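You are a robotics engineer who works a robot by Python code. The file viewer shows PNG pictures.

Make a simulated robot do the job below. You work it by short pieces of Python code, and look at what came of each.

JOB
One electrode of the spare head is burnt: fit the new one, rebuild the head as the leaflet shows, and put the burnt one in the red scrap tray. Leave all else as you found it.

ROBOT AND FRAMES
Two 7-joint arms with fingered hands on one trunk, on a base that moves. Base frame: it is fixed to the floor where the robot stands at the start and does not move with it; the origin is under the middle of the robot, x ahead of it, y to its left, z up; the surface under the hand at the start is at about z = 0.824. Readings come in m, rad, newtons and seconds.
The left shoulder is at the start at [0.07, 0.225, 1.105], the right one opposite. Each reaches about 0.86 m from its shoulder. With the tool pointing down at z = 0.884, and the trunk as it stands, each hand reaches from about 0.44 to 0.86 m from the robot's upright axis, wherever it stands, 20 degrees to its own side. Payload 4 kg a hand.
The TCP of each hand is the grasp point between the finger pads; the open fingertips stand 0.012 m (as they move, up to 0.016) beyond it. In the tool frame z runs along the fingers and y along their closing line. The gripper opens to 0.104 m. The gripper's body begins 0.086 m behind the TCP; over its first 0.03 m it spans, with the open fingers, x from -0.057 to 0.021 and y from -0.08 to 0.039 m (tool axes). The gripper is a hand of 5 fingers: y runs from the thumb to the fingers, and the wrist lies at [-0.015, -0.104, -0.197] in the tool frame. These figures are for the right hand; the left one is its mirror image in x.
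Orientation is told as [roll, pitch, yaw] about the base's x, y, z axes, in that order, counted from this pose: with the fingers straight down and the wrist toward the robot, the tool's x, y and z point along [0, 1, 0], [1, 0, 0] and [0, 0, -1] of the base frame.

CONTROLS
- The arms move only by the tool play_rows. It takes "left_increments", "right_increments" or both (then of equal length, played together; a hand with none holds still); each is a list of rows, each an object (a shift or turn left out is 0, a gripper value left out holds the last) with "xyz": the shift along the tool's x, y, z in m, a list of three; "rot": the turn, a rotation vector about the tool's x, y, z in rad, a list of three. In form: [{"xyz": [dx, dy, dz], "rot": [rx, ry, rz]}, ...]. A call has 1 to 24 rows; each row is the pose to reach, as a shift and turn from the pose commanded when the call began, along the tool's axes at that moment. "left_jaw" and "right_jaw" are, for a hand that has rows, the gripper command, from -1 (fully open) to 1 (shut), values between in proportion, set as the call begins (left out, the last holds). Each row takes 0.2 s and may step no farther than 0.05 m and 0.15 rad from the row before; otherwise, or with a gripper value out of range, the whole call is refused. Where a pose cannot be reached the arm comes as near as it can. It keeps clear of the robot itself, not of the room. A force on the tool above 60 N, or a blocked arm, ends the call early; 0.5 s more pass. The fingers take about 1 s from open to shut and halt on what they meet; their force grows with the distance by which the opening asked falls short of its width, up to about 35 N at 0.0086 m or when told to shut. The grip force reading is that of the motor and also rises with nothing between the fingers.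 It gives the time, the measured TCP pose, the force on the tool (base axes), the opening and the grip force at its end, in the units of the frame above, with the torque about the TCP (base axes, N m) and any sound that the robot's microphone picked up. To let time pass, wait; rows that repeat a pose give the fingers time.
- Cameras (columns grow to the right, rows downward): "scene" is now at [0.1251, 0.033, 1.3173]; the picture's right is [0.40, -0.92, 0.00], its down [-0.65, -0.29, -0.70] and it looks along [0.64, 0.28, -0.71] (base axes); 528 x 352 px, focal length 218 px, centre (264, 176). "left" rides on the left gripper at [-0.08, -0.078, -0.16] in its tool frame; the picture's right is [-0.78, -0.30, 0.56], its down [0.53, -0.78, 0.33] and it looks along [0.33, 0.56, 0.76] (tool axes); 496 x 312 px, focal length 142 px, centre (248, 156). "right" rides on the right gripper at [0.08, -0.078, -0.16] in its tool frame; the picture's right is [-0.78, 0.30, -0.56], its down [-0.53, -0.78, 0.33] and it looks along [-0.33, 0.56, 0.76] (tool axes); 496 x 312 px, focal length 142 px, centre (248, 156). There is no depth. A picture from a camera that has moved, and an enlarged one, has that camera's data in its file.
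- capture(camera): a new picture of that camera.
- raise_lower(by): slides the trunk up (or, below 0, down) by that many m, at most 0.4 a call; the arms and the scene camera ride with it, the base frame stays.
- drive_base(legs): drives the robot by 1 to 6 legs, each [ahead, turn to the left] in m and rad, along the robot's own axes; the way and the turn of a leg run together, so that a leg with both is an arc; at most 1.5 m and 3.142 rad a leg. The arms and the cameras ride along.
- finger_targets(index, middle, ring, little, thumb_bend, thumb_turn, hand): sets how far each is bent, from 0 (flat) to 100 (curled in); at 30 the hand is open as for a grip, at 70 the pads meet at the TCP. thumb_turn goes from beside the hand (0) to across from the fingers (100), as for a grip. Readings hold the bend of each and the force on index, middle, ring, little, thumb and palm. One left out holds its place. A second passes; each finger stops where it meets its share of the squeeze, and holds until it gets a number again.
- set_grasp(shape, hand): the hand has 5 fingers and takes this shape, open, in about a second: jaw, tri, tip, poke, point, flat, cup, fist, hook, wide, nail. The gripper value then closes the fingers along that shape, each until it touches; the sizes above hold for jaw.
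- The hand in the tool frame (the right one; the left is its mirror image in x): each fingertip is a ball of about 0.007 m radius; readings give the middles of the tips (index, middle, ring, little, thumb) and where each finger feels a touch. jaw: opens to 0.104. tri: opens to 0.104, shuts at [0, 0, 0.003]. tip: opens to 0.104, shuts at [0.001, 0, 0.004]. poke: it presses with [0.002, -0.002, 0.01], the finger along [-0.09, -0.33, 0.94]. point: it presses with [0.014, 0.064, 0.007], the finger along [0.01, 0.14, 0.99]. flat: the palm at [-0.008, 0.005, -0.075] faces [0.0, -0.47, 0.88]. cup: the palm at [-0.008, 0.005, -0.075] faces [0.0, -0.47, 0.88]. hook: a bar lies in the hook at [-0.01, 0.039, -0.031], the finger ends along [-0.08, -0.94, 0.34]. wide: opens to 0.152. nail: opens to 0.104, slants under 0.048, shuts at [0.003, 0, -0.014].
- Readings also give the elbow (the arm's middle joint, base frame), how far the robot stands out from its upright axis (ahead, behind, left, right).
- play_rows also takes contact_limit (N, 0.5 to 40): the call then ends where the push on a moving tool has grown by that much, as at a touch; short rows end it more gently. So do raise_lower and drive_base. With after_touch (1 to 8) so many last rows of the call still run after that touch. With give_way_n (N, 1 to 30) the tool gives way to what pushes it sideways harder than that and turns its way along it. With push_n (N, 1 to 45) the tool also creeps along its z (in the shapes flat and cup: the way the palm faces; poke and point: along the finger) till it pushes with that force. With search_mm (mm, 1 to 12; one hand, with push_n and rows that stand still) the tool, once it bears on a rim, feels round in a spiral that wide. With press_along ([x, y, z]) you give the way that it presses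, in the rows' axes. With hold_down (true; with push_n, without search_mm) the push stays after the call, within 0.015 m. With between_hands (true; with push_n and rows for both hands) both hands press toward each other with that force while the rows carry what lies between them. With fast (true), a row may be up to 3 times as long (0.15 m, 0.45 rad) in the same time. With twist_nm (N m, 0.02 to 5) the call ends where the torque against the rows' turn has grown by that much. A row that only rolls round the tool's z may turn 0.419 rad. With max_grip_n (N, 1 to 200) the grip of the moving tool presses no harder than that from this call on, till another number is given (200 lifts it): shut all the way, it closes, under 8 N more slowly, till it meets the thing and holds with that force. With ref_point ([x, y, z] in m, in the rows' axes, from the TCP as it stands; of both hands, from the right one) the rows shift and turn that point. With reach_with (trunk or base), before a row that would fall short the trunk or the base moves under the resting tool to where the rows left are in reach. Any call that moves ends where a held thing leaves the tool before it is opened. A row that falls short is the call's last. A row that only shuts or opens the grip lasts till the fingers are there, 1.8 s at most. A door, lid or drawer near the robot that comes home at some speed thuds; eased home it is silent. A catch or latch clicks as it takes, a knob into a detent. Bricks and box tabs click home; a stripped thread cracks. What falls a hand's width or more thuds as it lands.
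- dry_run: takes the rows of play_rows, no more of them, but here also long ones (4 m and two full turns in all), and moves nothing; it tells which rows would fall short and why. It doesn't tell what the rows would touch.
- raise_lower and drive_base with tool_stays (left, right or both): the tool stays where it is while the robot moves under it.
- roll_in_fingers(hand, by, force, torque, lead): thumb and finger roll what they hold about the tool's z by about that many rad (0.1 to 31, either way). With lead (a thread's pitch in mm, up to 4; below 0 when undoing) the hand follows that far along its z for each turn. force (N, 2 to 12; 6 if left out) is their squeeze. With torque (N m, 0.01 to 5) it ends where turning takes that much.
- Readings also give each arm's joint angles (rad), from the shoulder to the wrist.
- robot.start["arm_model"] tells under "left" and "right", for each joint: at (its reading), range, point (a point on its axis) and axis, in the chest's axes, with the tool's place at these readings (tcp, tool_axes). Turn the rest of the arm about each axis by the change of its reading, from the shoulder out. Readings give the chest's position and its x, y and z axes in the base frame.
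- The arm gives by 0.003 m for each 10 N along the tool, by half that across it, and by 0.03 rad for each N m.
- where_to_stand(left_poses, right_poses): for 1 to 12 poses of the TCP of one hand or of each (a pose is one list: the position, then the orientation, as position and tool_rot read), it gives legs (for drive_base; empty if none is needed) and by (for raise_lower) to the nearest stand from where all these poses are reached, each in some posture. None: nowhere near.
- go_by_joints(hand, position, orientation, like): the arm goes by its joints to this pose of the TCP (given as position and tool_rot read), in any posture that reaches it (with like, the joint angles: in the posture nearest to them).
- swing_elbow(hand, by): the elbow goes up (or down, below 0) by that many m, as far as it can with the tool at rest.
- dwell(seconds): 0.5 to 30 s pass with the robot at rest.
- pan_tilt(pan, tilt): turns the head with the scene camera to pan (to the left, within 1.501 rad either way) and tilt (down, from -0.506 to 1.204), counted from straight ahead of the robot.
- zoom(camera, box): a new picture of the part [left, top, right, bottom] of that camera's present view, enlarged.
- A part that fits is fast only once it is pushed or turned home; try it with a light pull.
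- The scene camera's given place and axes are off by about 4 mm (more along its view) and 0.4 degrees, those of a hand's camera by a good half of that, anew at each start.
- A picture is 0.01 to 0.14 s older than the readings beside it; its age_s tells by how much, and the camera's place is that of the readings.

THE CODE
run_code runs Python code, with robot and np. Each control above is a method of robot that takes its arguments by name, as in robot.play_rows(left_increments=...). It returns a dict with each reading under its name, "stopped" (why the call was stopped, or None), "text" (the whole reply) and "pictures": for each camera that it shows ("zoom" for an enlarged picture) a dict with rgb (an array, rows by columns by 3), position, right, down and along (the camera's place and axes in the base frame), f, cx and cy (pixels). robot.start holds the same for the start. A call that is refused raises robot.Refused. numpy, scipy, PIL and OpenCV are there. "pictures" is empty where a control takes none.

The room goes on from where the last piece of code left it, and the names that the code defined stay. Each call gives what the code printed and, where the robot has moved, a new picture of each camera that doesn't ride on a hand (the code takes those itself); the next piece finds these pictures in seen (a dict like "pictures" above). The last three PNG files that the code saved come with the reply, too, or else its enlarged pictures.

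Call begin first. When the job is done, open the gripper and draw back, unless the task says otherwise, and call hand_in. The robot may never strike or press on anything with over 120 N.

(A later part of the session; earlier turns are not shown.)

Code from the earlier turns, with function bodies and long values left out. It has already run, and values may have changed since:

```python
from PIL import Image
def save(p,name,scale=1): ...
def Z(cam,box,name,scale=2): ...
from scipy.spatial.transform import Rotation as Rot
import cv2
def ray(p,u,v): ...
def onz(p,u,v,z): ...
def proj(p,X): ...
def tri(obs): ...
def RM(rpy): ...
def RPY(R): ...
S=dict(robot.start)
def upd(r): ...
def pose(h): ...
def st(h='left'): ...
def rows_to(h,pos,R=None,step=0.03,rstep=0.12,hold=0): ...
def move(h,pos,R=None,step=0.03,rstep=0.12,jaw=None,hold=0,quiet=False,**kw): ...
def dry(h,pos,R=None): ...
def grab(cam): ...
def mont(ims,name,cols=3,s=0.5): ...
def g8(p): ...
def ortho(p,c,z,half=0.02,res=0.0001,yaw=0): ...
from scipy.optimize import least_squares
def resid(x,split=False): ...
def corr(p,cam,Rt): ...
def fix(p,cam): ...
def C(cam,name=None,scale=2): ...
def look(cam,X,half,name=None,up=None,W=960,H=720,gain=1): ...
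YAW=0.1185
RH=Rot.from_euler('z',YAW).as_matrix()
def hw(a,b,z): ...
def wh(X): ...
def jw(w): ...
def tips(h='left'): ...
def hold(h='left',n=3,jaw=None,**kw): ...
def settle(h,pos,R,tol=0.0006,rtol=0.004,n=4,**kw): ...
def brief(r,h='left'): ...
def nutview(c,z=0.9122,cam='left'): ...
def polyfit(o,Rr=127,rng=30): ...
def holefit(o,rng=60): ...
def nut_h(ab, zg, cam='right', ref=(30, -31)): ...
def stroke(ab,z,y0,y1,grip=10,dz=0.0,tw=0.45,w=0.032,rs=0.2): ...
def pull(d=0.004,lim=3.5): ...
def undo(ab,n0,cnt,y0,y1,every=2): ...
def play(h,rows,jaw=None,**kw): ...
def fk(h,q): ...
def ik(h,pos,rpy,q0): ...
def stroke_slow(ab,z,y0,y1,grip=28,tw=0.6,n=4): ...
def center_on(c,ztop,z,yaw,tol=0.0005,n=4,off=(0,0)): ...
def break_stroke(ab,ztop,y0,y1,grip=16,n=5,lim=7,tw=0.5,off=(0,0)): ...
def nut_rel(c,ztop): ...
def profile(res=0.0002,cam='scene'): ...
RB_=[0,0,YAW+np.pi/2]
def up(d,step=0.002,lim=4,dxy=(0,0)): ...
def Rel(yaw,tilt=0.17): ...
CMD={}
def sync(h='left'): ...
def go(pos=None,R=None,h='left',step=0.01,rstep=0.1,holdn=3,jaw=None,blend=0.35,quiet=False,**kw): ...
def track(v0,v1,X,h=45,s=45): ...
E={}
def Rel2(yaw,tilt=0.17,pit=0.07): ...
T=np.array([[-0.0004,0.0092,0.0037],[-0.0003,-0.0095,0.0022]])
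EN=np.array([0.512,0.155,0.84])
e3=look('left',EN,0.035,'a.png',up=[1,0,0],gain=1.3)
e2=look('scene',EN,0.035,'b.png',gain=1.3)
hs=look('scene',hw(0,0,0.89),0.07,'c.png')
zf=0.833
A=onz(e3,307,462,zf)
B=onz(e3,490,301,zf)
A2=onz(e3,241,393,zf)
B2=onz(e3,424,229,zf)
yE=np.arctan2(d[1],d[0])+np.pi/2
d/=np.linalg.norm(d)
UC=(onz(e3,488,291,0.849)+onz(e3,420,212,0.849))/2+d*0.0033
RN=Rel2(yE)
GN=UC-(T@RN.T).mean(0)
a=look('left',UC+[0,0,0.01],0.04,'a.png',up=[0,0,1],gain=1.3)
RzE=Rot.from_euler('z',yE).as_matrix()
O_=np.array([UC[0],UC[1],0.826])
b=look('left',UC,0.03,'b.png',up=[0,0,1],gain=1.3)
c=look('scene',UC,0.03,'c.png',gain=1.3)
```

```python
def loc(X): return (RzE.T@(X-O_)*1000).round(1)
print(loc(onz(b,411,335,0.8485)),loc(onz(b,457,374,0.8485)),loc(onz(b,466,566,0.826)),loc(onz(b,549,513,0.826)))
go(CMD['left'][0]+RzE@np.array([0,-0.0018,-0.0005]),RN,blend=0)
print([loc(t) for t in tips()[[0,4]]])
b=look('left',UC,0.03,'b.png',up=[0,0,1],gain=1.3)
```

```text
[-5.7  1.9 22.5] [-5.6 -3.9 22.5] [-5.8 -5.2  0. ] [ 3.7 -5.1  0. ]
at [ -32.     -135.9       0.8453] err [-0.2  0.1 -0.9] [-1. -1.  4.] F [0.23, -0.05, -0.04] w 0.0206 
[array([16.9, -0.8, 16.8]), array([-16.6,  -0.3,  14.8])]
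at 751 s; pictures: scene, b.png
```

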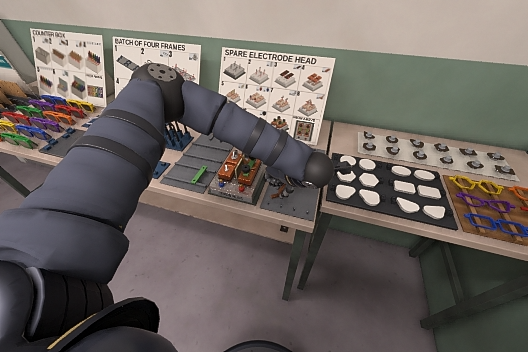

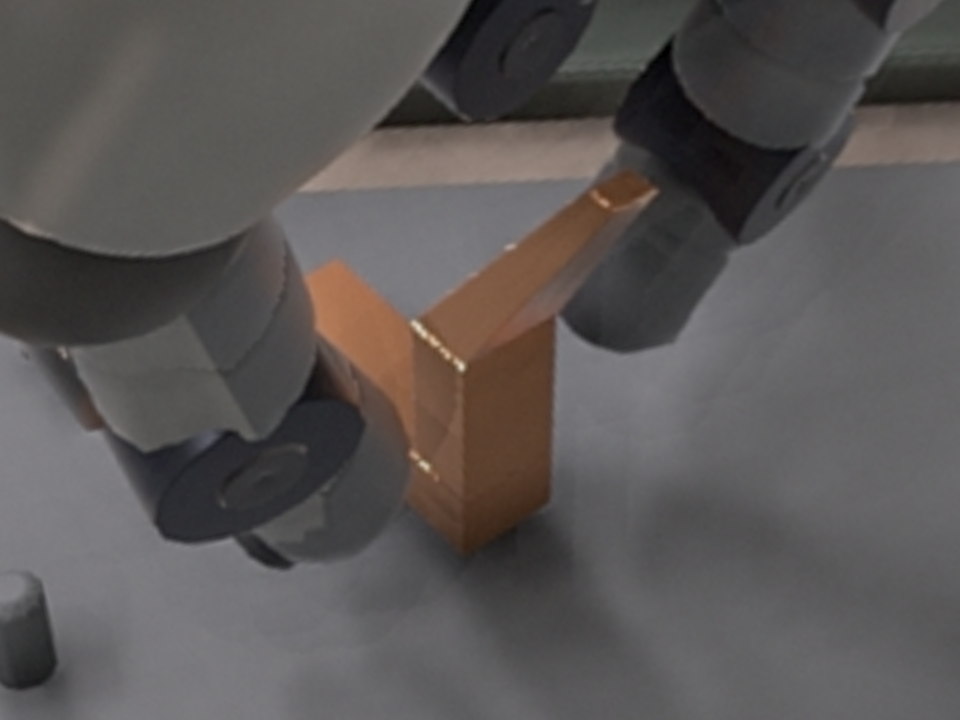

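```python
print(loc(onz(b,413,322,0.8485)),loc(onz(b,465,367,0.8485)))
r=hold('left',8,1,max_grip_n=10);brief(r)
p=CMD['left'][0]
r=go(p+[0,0,0.02],None,step=0.003,contact_limit=4,holdn=2)
X=pose('left')[0]
b=look('left',X,0.03,'b.png',up=[0,0,1],gain=1.3);c=look('scene',X,0.035,'c.png',gain=1.3);print(S['left_touch'],S['left_fingertips'])
```

```text
[-4.6  3.  22.5] [-4.6 -3.7 22.5]
time: 753.8
left_position: [0.5249, 0.1536, 0.845]
left_tool_rot: [0.169, -0.07, 0.731]
left_wrist_force: [0.4, 0.1, 0.5]
left_mean force: [0.19, -0.01, -0.15]
left_moment: [-0.01, -0.05, -0.01]
left_gripper_width: 0.0085
left_grip_force: 10.4
left_finger forces: [8.3, 0.0, 0.0, 0.0, 8.3, 0.0]
left_fingertips: [[-0.0007, 0.0082, 0.0037], [0.0084, -0.0025, -0.0583], [0.0253, -0.005, -0.064], [0.0369, -0.0057, -0.0699], [-0.0001, -0.0107, 0.0017]]
left_touch: [[-0.0009, 0.0046, 0.0034], -, -, -, [-0.0001, -0.0051, 0.0034]]
left joints allow a turn about the tool's z of: [4.538, -1.222]
at [ -31.5    -135.5       0.8644] err [ 0.2  0.4 -1.8] [-1. -1.  4.] F [0.29, 0.09, -0.24] w 0.0085 
[[-0.0012, 0.0045, 0.0035], None, None, None, [0.0002, -0.0049, 0.0025]] [[-0.0007, 0.0082, 0.0037], [0.0084, -0.0025, -0.0583], [0.0249, -0.0053, -0.0643], [0.0371, -0.0054, -0.0702], [-0.0001, -0.0107, 0.0017]]
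at 756 s; pictures: scene, b.png, c.png
```

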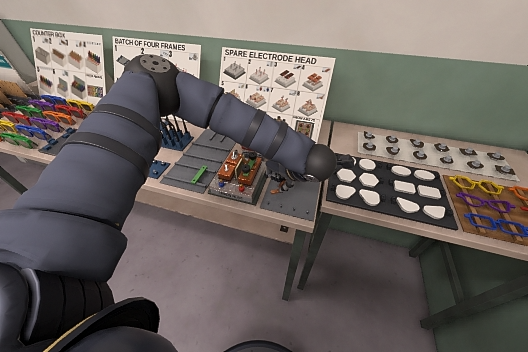

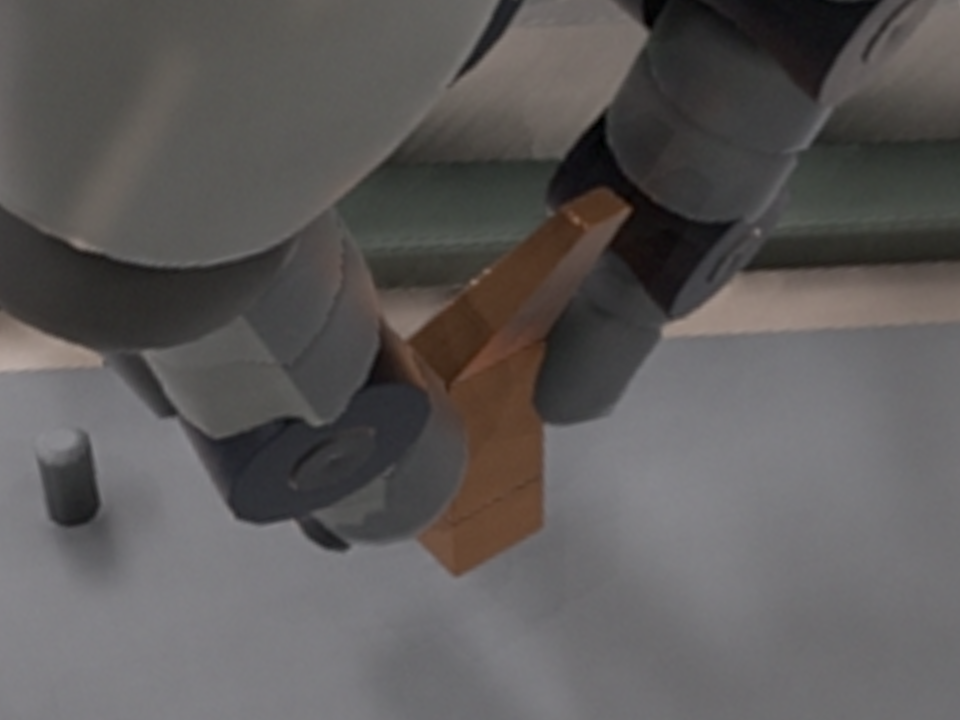

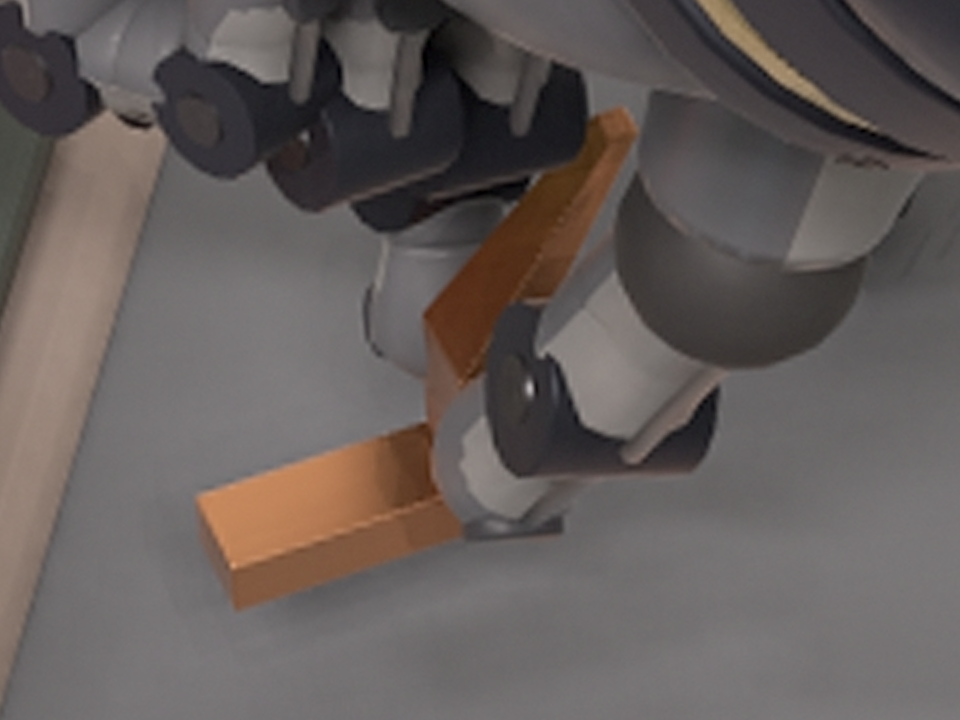

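```python
EM=dict(heelF=(-5,-3.3,0),heelB=(5,-3.3,0),shFR=(-5,-3.2,22.7),shBR=(5,-3.2,22.7),shFL=(-5,3.2,22.7),shBL=(5,3.2,22.7),tipFL=(-2,-15,47),tipFR=(-2,-17.8,47),tipBR=(2,-17.8,47),tipBL=(2,-15,47),footFtop=(-5,27.7,6.5),footBtop=(5,27.7,6.5),footFbot=(-5,27.7,0))
def fitpose(M,obs,p0,R0_):
    def f(x):
        R=Rot.from_rotvec(x[3:6]).as_matrix()@R0_;out=[]
        for k,(v,d) in enumerate(obs):
            for n,uv in d.items():
                X=p0+x[:3]+R@np.array(M[n])/1000+(x[6:9] if k==1 else 0)
                out+=list((proj(v,X)-uv)*np.linalg.norm(X-v['position'])/v['f']*1000/0.2)
        return np.array(out+list(x[6:9]/0.001))
    s=least_squares(f,np.zeros(9),x_scale=1e-3)
    print('rms',round(np.sqrt((s.fun**2).mean())*0.2,2),'cam2 offset',(s.x[6:]*1000).round(1))
    return p0+s.x[:3],Rot.from_rotvec(s.x[3:6]).as_matrix()@R0_
pe,Re=fitpose(EM,[(b,dict(heelF=(457,577),heelB=(543,526),shFR=(449,388),shBR=(544,341),tipFL=(561,209),tipFR=(585,230),tipBR=(632,207),tipBL=(606,186))),(c,dict(footFtop=(231,566),footBtop=(195,496),footFbot=(236,610),shBL=(425,316),shFL=(462,384)))],O_+[0,0,0.02],RzE)
print(loc(pe),Rot.from_matrix(RzE.T@Re).as_rotvec())
p,R=pose('left');E_t=R.T@(pe-p);E_R=R.T@Re;print(E_t)
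def el_target(a,b,z): 
    Rt=RH@E_R.T;return hw(a,b,z)-Rt@E_t,Rt
pt,Rt=el_target(0.4,19.1,0.93);print(wh(pt),RPY(Rt))
p=CMD['left'][0];go([p[0],p[1],0.97],None,step=0.012)
go([pt[0],pt[1],0.97],Rt,step=0.015,rstep=0.06)
pt,Rt=el_target(0.4,19.6,0.90);go(pt,Rt,step=0.006,contact_limit=3);print(S['left_joint angles'])
b=look('left',hw(0,22,0.905),0.04,'b.png',up=[0,0,1],gain=1.3);c=look('scene',hw(0,22,0.905),0.04,'c.png',gain=1.3)
```

```text
rms 0.17 cam2 offset [0.3 0.7 0.8]
[-0.1 -1.9 18. ] [-0.043   0.0027 -0.0655]
[-0.004  -0.002   0.0199]
[ 0.9    18.8     0.9504] [ 0.2119 -0.0742  0.1851]
at [ -30.4    -136.9       0.9709] err [ 1.3 -1.1  0.9] [-1.  0.  3.] F [-0.03, -0.1, -0.44] w 0.0085 
at [ 1.5    18.3     0.9699] err [ 0.6 -0.6 -0.1] [ 6.  4. -1.] F [-0.1, -0.16, -0.24] w 0.0077 
at [-0.1    19.5     0.9211] err [-1.   0.2  0.7] [-3.  1.  1.] F [0.2, 0.25, -0.33] w 0.0077 
[1.983, 1.044, -2.112, 2.08, 0.89, -1.274, 1.314]
at 764 s; pictures: scene, b.png, c.png
```

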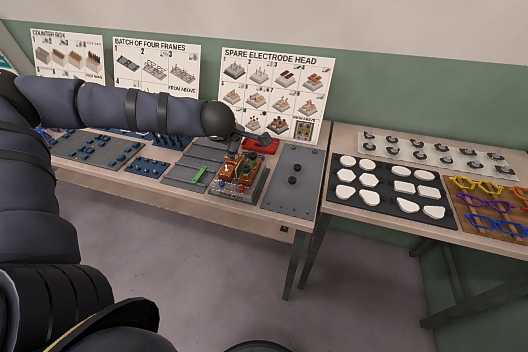

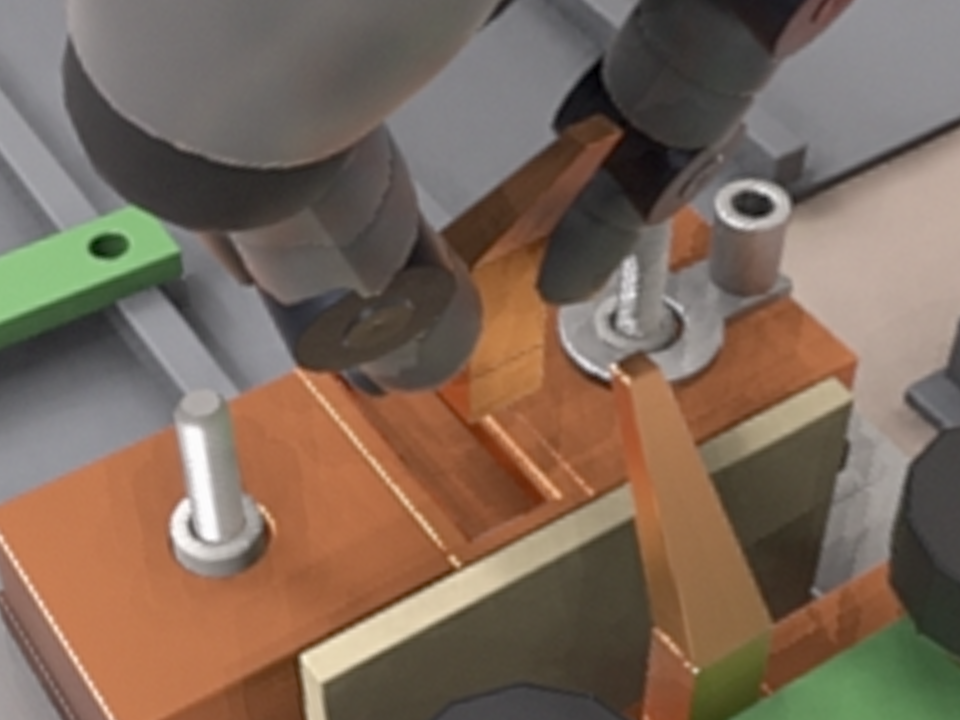

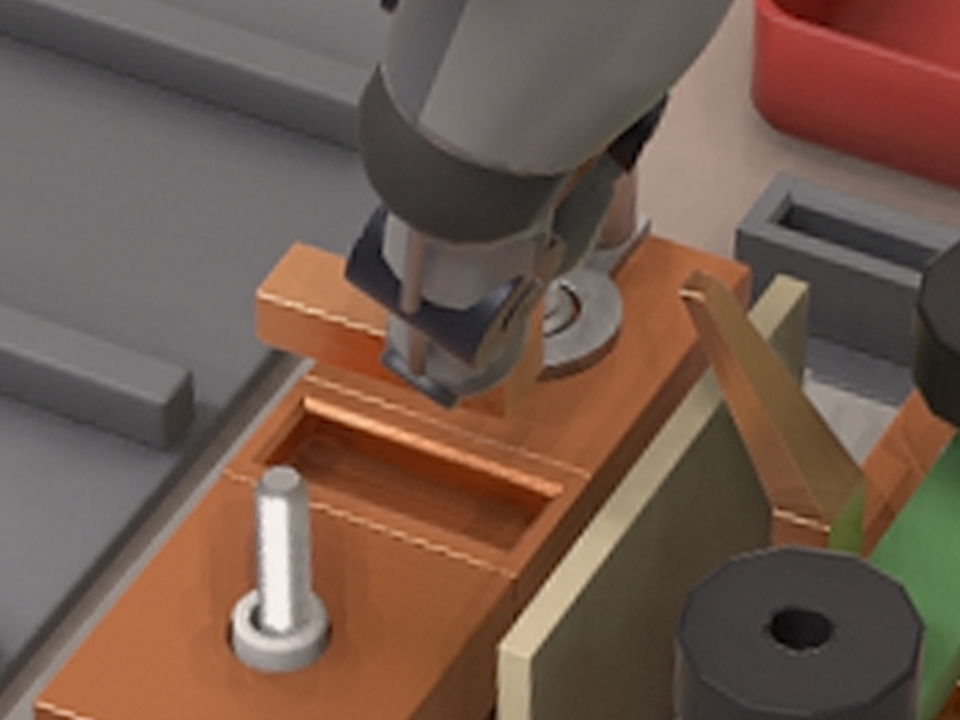

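```python
pe,Re=fitpose(EM,[(b,dict(heelF=(470,424),heelB=(542,385),shFR=(470,268),shBR=(548,236),tipFL=(562,133),tipFR=(582,146),tipBR=(623,129),tipBL=(601,115))),(c,dict(footFtop=(257,292),footBtop=(297,244),footFbot=(258,338),heelF=(507,421)))],hw(0,19,0.9),RH)
print(wh(pe),Rot.from_matrix(RH.T@Re).as_rotvec())
p,R=pose('left');print('in hand',R.T@(pe-p),E_t,Rot.from_matrix(E_R.T@R.T@Re).as_rotvec())
E_t=R.T@(pe-p);E_R=R.T@Re
for n,pb,pc in [('pFR',(470,543),(507,553)),('pBR',(560,497),(567,487)),('stud',(201,405),(282,479))]:
    X,res=tri([(b,*pb),(c,*pc)]);print(n,wh(X),res)
print('left cam',wh(onz(b,470,543,.8825)),wh(onz(b,560,497,.8825)),wh(onz(b,201,405,.9075)))
print('scene',wh(onz(c,305,397,.8825)),wh(onz(c,567,487,.8825)),wh(onz(c,507,553,.8825)))
def draw(v,pts,name,col=(0,255,255)):
    im=v['rgb'].copy()
    for A,B in pts: cv2.line(im,tuple(proj(v,A).round().astype(int).tolist()),tuple(proj(v,B).round().astype(int).tolist()),col,1,cv2.LINE_AA)
    Image.fromarray(im).save(name)
def el_lines(pe,Re,zdrop=None):
    c4=[pe+Re@np.array(q)/1000 for q in[(-5,-3.3,0),(5,-3.3,0),(5,27.7,0),(-5,27.7,0)]]
    L=[(c4[i],c4[(i+1)%4]) for i in range(4)]
    if zdrop:
        d=[np.array([q[0],q[1],zdrop]) for q in c4];L+=[(d[i],d[(i+1)%4]) for i in range(4)]
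    return L
draw(b,el_lines(pe,Re,0.8825),'b.png');draw(c,el_lines(pe,Re,0.8825),'c.png')
```

```text
rms 0.18 cam2 offset [-0.  -0.5  0.1]
[ 0.2    20.2     0.9021] [-0.0077 -0.0045  0.0101]
in hand [-0.0033 -0.001   0.0187] [-0.004  -0.002   0.0199] [-0.0047 -0.0055  0.0094]
pFR [-5.7    15.6     0.8832] [0. 0.]
pBR [ 6.2    14.3     0.8846] [0.0002 0.0002]
stud [-30.      30.5      0.9077] [0.0001 0.0001]
left cam [-5.4    16.      0.8825] [ 7.4    15.9     0.8825] [-29.9     30.9      0.9075]
scene [ 8.     49.1     0.8825] [ 8.1    15.      0.8825] [-4.9    16.      0.8825]
at 764 s; pictures: b.png, c.png
```

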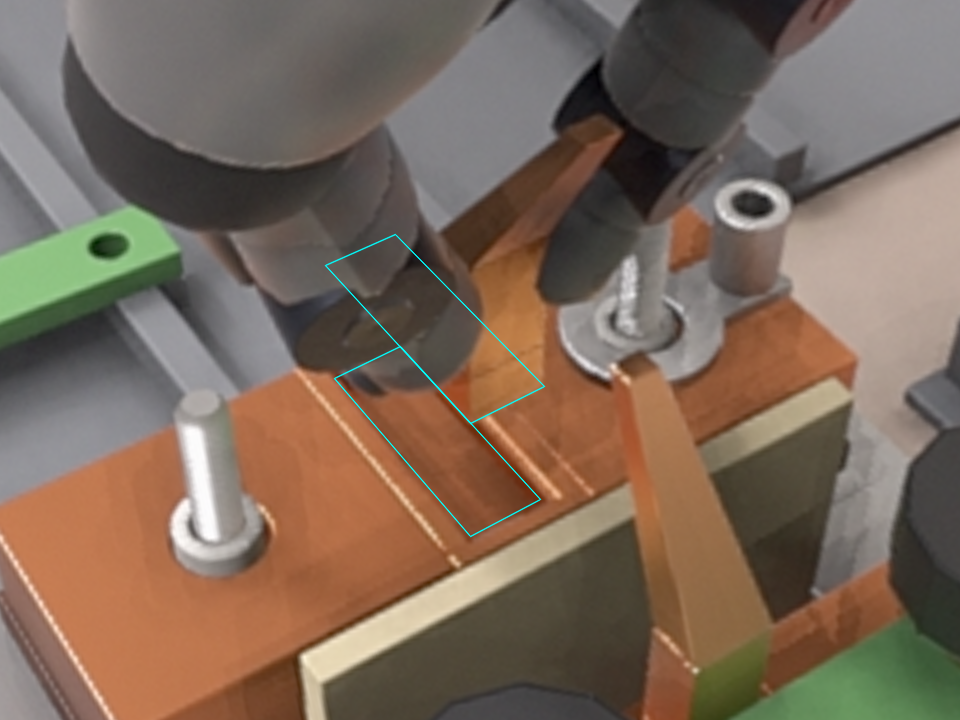

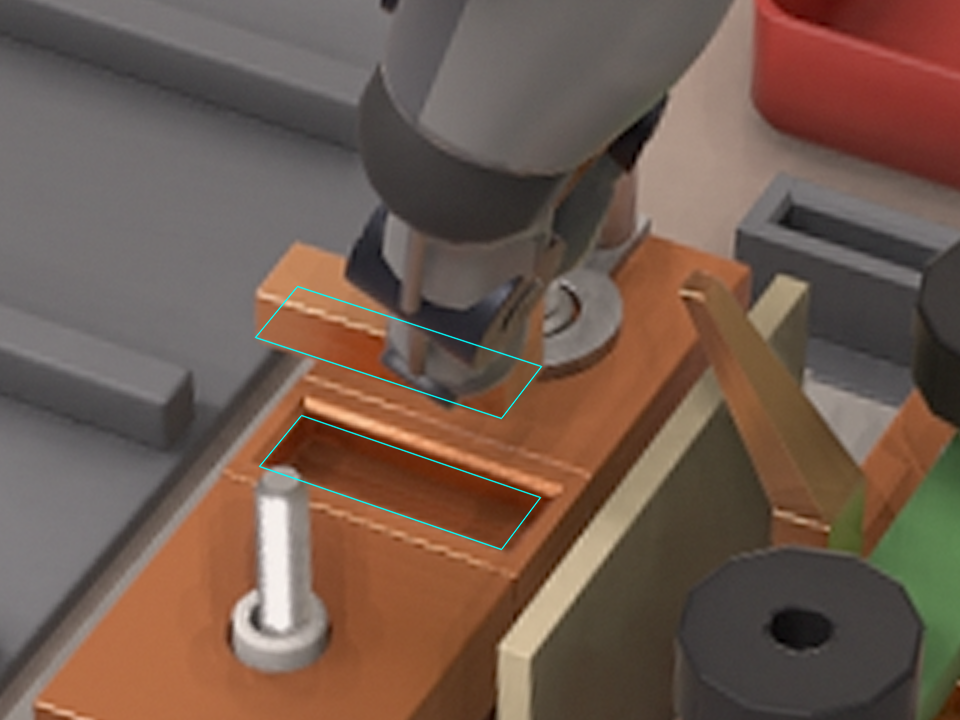

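```python
pt,Rt=el_target(0.4,19.3,0.8865);r=go(pt,Rt,step=0.003,contact_limit=2.5)
b=look('left',hw(0,20,0.893),0.03,'b.png',up=[0,0,1],gain=1.3);c=look('scene',hw(0,25,0.893),0.03,'c.png',gain=1.3)
p,R=pose('left');print(wh(p+R@E_t))
```

```text
at [-0.3    17.6     0.9048] err [-0.5 -0.9 -0.7] [ 2. -2.  1.] F [0.22, -0.14, -0.28] w 0.0081 
[-0.1    18.4     0.8858]
at 766 s; pictures: scene, b.png, c.png
```

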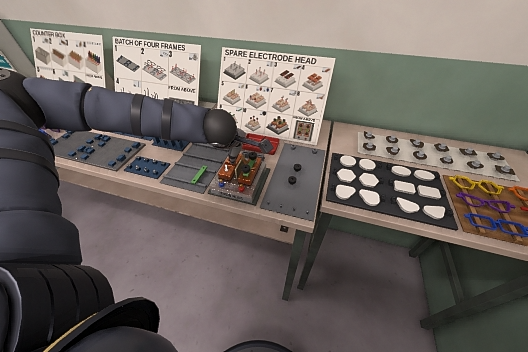

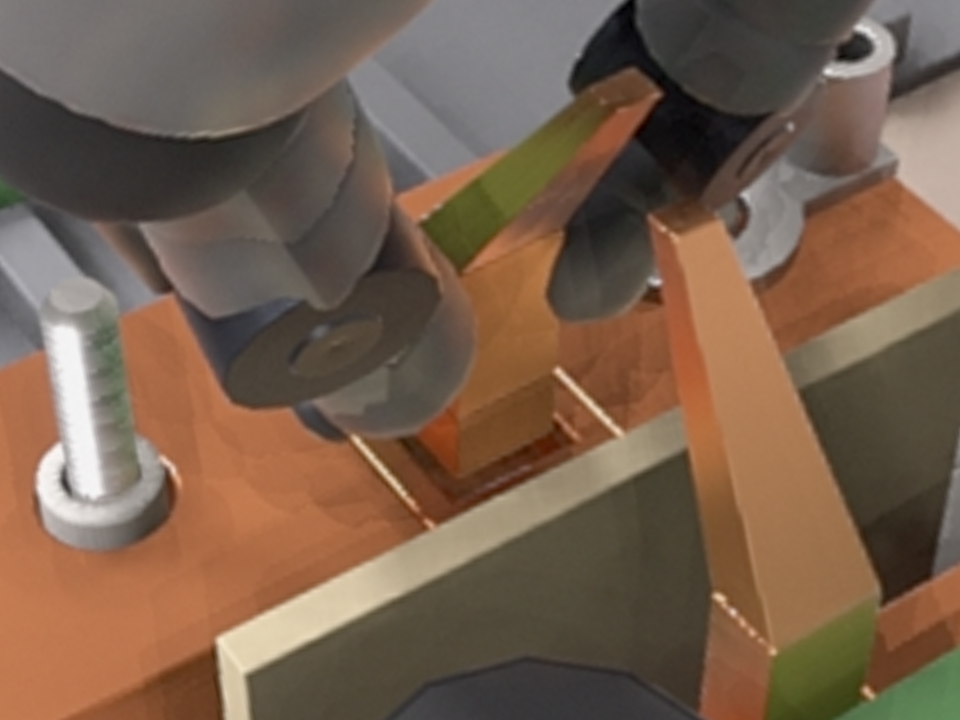

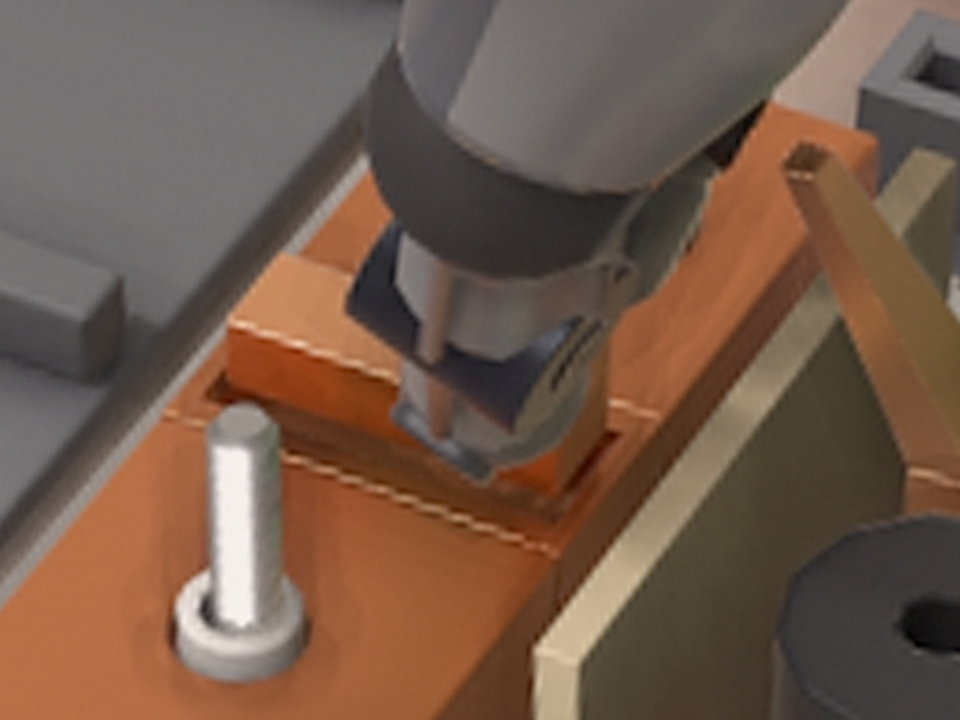

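```python
pt,Rt=el_target(0.4,19.5,0.877);r=go(pt,Rt,step=0.001,contact_limit=2.5,holdn=1)
p,R=pose('left');print(wh(p+R@E_t))
b=look('left',hw(0,20,0.893),0.03,'b.png',up=[0,0,1],gain=1.3);c=look('scene',hw(0,25,0.893),0.03,'c.png',gain=1.3)
```

```text
at [ 2.     18.9     0.8979] err [1.9 0.2 1.9] [ 2. -2.  1.] F [-1.1, -0.2, 1.3] w 0.0081 stopped in row 11 (left hand): the force on the tool changed
[ 2.3    19.8     0.8789]
at 769 s; pictures: scene, b.png, c.png
```

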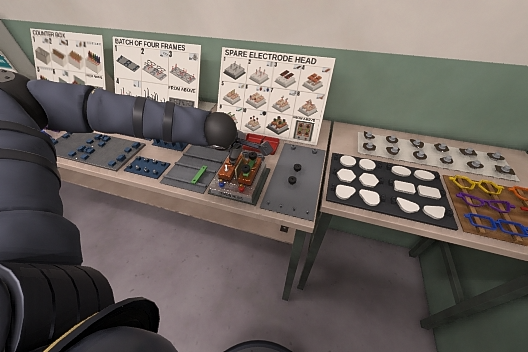

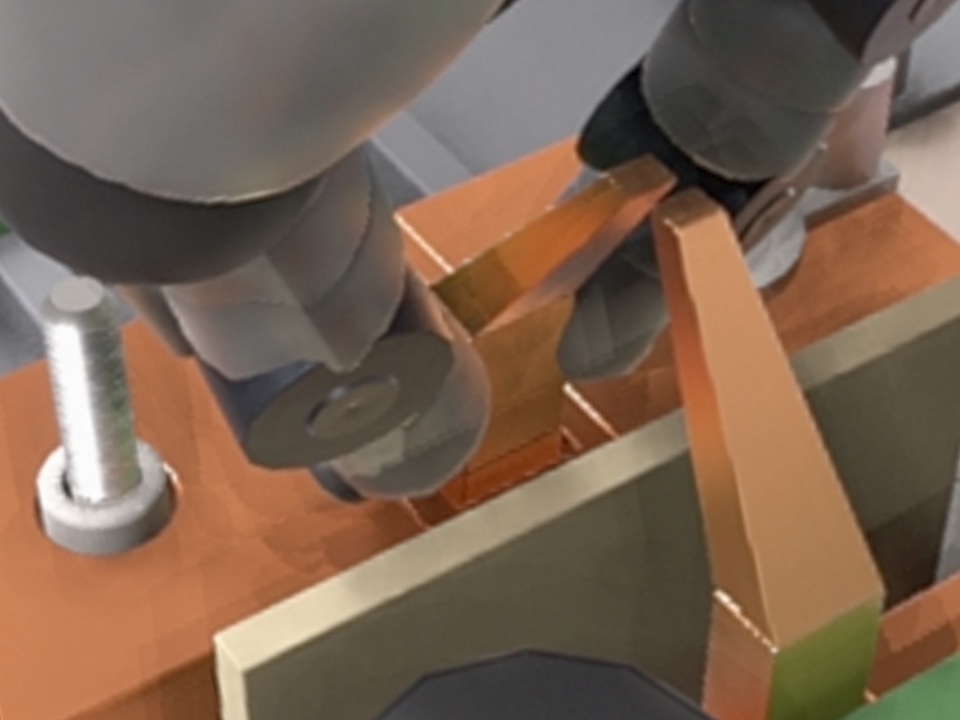

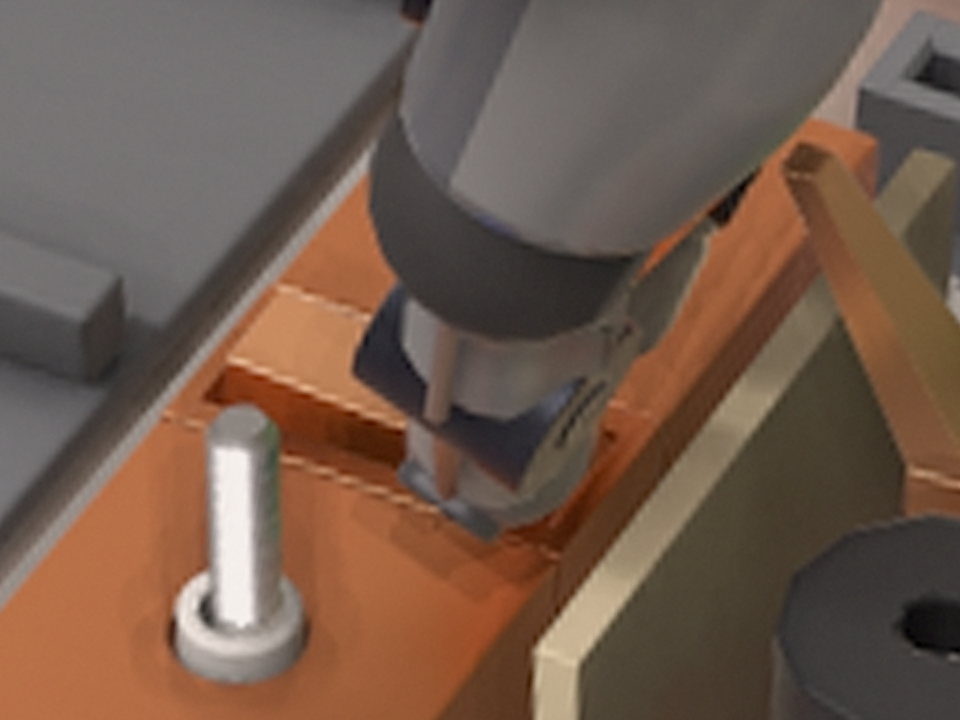

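```python
hold('left',5,jw(0.017))
p=CMD['left'][0]
r=go(p+RH@[-0.0008,0,0.04],None,step=0.004,contact_limit=3,max_grip_n=200,holdn=0)
go(hw(0,30,0.97),None,step=0.01,holdn=0)
go([0.612,0.3974,0.96],[0,0,0],step=0.02)
t1=look('left',hw(0,22,0.89),0.045,'a.png',up=RH@[1,0,0],gain=1.3)
t3=look('scene',hw(0,22,0.89),0.04,'b.png',gain=1.3)
```

```text
at [ 0.9    20.1     0.9391] err [-0.4  1.2  1.2] [0. 0. 0.] F [-0.2, 0.3, 0.0] w 0.0175 
at [-2.     30.8     0.9693] err [-2.   0.8 -0.7] [0. 0. 0.] F [0.0, 0.1, -0.4] w 0.0175 
at [81.8    96.1     0.9606] err [-1.6  0.3  0.6] [-1. -2.  2.] F [0.44, -0.18, -0.11] w 0.0175
at 777 s; pictures: scene, a.png, b.png
```

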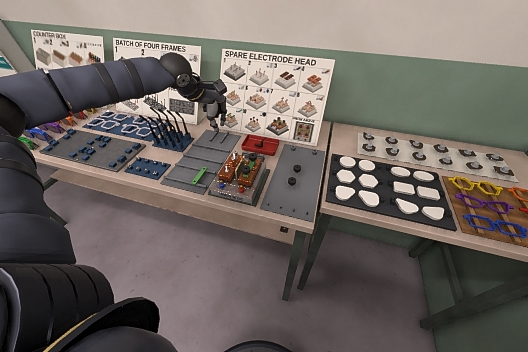

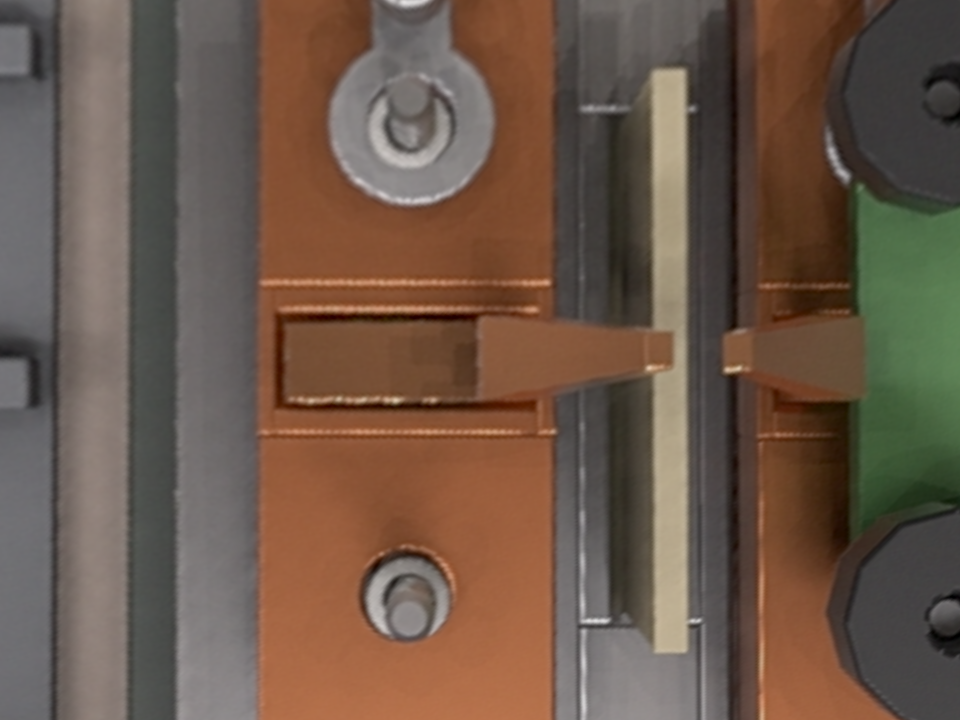

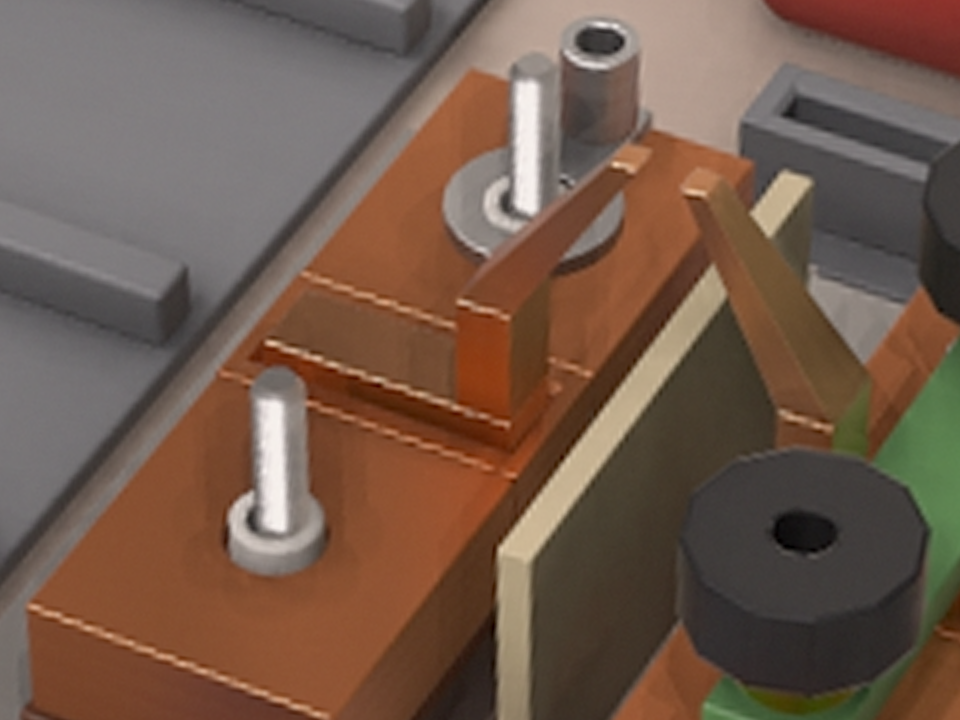

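```python
go(hw(30,190,0.99),[0,0,0],step=0.02);print(S['left_joint angles'],S['left_elbow'])
v=look('left',hw(-33,130,0.838),0.05,'a.png',up=RH@[1,0,0],gain=1.2)
s=look('scene',hw(-33,130,0.838),0.04,'b.png',gain=1.2)
def green_fit(v,c,z,half=0.055):
    res=0.0001;o=ortho(v,c,z,half,res,YAW).astype(int)
    m=((o[...,1]-o[...,0]>14)&(o[...,1]-o[...,2]>14)).astype(np.uint8)
    n,lab,stt,cen=cv2.connectedComponentsWithStats(m);k=1+np.argmax(stt[1:,4])
    pts=np.argwhere(lab==k)[:,::-1].astype(np.float32);box=cv2.boxPoints(cv2.minAreaRect(pts));N=o.shape[0]/2
    c0=wh(c);return np.array([[c0[0]-(y-N)*res*1000,c0[1]-(x-N)*res*1000] for x,y in box]).round(1)
print(green_fit(v,hw(-33,130,0),0.838),wh(v['position']))
```

```text
at [ 29.8    189.4      0.9902] err [-0.2 -0.6  0.2] [-1. -3.  2.] F [-0.2, 0.19, 0.16] w 0.0175 
[2.054, 1.414, -1.937, 1.642, 1.497, -1.044, 0.258] [0.1356, 0.5485, 1.15]
[[-72.8 140.2]
 [  8.5 138.6]
 [  8.1 122.3]
 [-73.1 123.9]] [-58.3    117.3      1.1478]
at 779 s; pictures: scene, a.png, b.png
```

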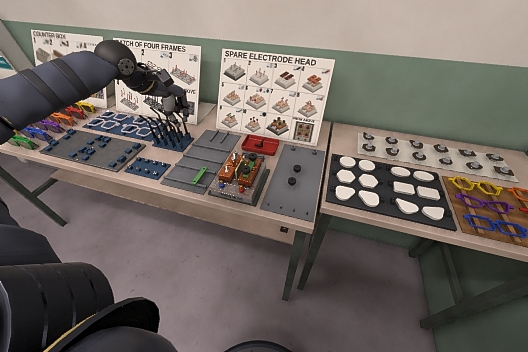

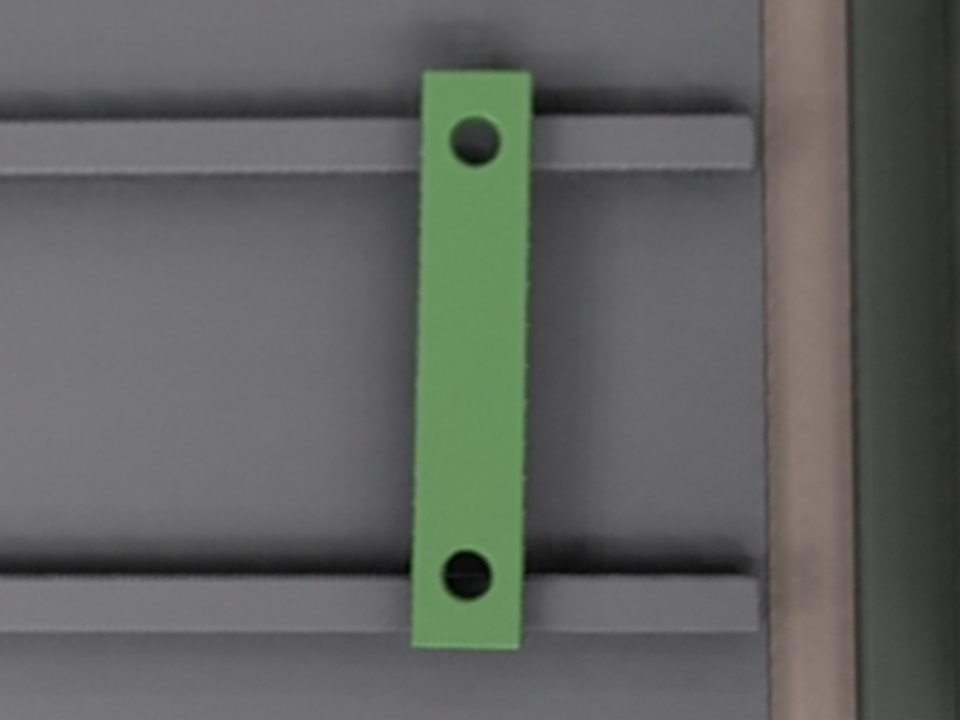

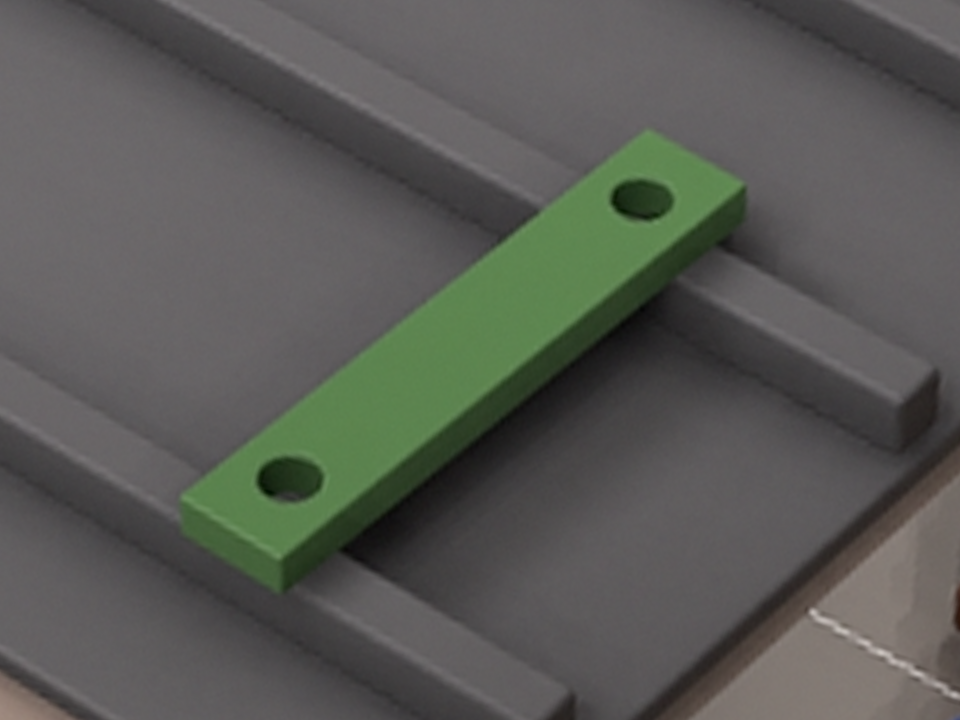

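```python
for n,pa,pb in [('hF',(467,575),(290,478)),('hB',(475,141),(642,199)),('FL',(412,646),(181,497)),('BR',(531,72),(746,186))]:
    X,res=tri([(v,*pa),(s,*pb)]);print(n,wh(X),res)
RBg=Rot.from_euler('z',-0.02).as_matrix()@RM(RB_)@Rot.from_rotvec([-0.045,0,0]).as_matrix()
go(hw(-30,140,0.96),[0,0,0.4],step=0.02,holdn=0,jaw=jw(0.025))
go(hw(-48.8,132.3,0.93),RBg,step=0.02);print(S['left_joint angles'])
go(hw(-48.8,132.3,0.857),RBg,step=0.01,contact_limit=3)
r=go(hw(-48.8,132.3,0.840),RBg,step=0.003,contact_limit=3)
print([wh(t) for t in tips()[[0,4]]])
a=look('scene',hw(-35,131,0.838),0.045,'a.png',gain=1.3);b=look('left',hw(-35,131,0.838),0.045,'b.png',up=[0,0,1],gain=1.3)
```

```text
hF [-62.8    131.8      0.8409] [0.0002 0.0002]
hB [ -2.9    130.7      0.8408] [0.0002 0.0002]
FL [-72.4    139.3      0.8407] [0.0001 0.0001]
BR [  6.7    123.1      0.8406] [0.0004 0.0004]
at [-30.1    141.       0.9601] err [-0.1  1.   0.1] [ -5. -10.   3.] F [0.0, 0.4, -0.7] w 0.0246 
at [-49.5    132.       0.9303] err [-0.7 -0.3  0.3] [-3.  2. -0.] F [0.12, 0.15, 0.18] w 0.0246 
[1.894, 1.063, -1.993, 1.881, 1.23, -1.925, 2.405]
at [-49.2    131.2      0.8582] err [-0.4 -1.1  1.2] [-3.  2. -0.] F [0.11, 0.4, -0.23] w 0.0246 
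at [-48.6    133.8      0.8398] err [ 0.2  1.5 -0.2] [-3.  4. -0.] F [-0.13, 0.22, -0.11] w 0.0246 
[array([-48.3   , 154.2   ,   0.8364]), array([-49.3   , 113.5   ,   0.8361])]
at 789 s; pictures: scene, a.png, b.png
```

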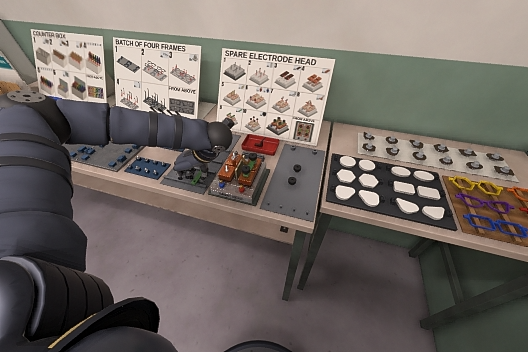

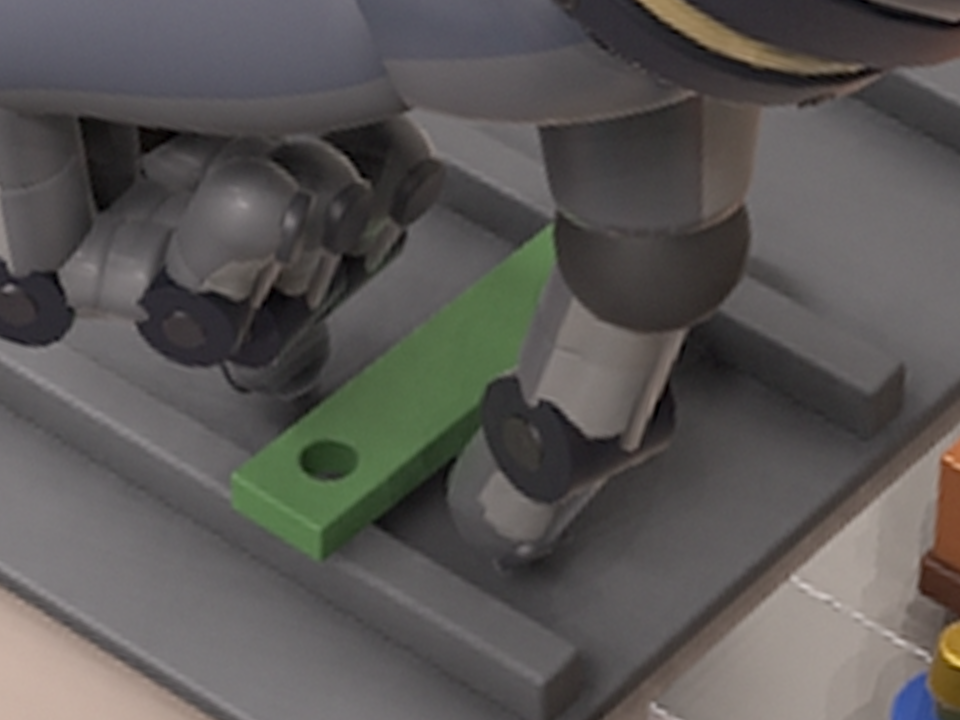

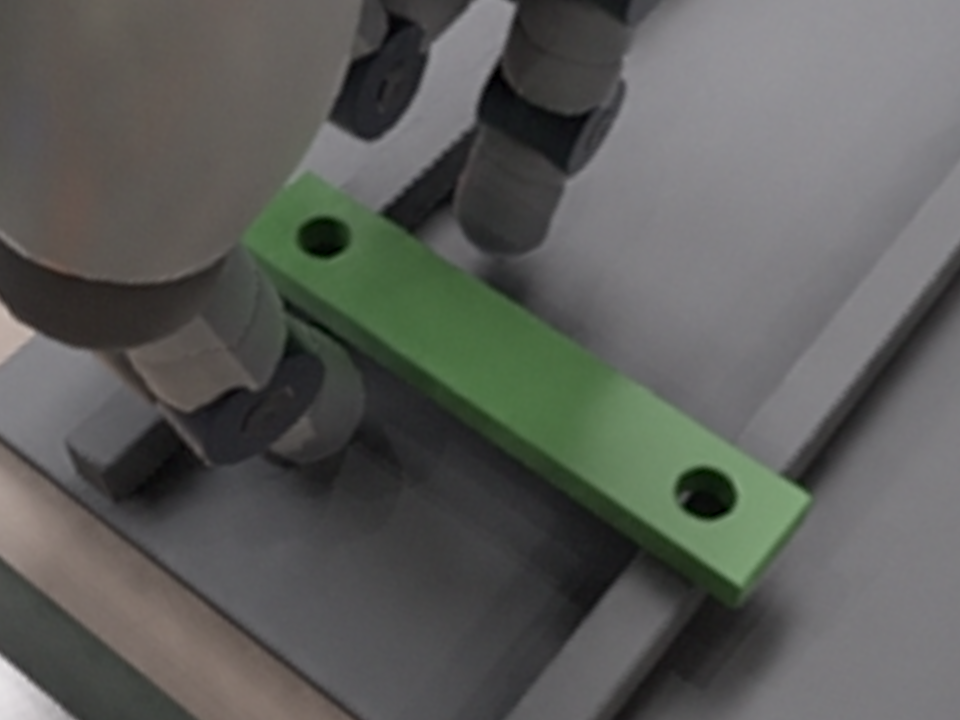

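```python
for n,pa,pb in [('hF',(328,460),(324,237)),('FL',(233,478),(308,171)),('FR',(322,526),(243,239))]:
    X,res=tri([(a,*pa),(b,*pb)]);print(n,wh(X),res)
F_=ray(b,324,237);B_=ray(b,707,493)
for z in(0.838,0.839,0.84,0.841): print(z,wh(onz(b,324,237,z)),wh(onz(b,707,493,z)),np.linalg.norm(onz(b,324,237,z)-onz(b,707,493,z)))
go(hw(-48.8,132.2,0.8405),RBg,blend=0)
r=hold('left',8,1,max_grip_n=12);brief(r)
p=CMD['left'][0]
r=go(p+[0,0,0.015],None,step=0.003,contact_limit=4,holdn=2)
a=look('scene',hw(-35,131,0.853),0.045,'a.png',gain=1.3);b=look('left',hw(-35,131,0.853),0.045,'b.png',up=[0,0,1],gain=1.3)
```

```text
hF [-62.2  132.6    0.84] [0. 0.]
FL [-71.7    139.8      0.8396] [0.0002 0.0002]
FR [-70.8    126.1      0.8392] [0. 0.]
0.838 [-63.4   133.7     0.838] [ -2.2   132.7     0.838] 0.06124103079092252
0.839 [-62.8   133.1     0.839] [ -2.    132.1     0.839] 0.06084999343195313
0.84 [-62.2  132.6    0.84] [ -1.8  131.6    0.84] 0.060458956072983794
0.841 [-61.6   132.      0.841] [ -1.6   131.      0.841] 0.060067918714014575
at [-48.3  131.8    0.84] err [ 0.5 -0.4 -0.5] [ 2. -5. -2.] F [0.1, 0.09, 0.13] w 0.0246 
time: 792.3
left_position: [0.477, 0.4175, 0.84]
left_tool_rot: [-0.005, -0.047, 1.668]
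left_wrist_force: [0.4, -0.4, -0.4]
left_mean force: [-0.12, 0.02, 0.13]
left_moment: [-0.03, 0.0, -0.02]
left_gripper_width: 0.0084
left_grip_force: 11.8
left_finger forces: [11.9, 0.1, 0.0, 0.0, 12.1, 0.0]
left_fingertips: [[-0.0028, 0.0108, 0.0048], [0.0092, -0.0022, -0.059], [0.0249, -0.0049, -0.0651], [0.0364, -0.0063, -0.0701], [-0.0005, -0.0144, 0.0029]]
left_touch: [[-0.0029, 0.0055, 0.004], -, -, -, [-0.0009, -0.0083, 0.0033]]
left joints allow a turn about the tool's z of: [5.061, -0.698]
at [-48.2    130.9      0.8548] err [ 0.6 -1.3 -0.7] [ 2. -7. -2.] F [0.3, 0.16, -0.52] w 0.0076
at 794 s; pictures: scene, a.png, b.png
```

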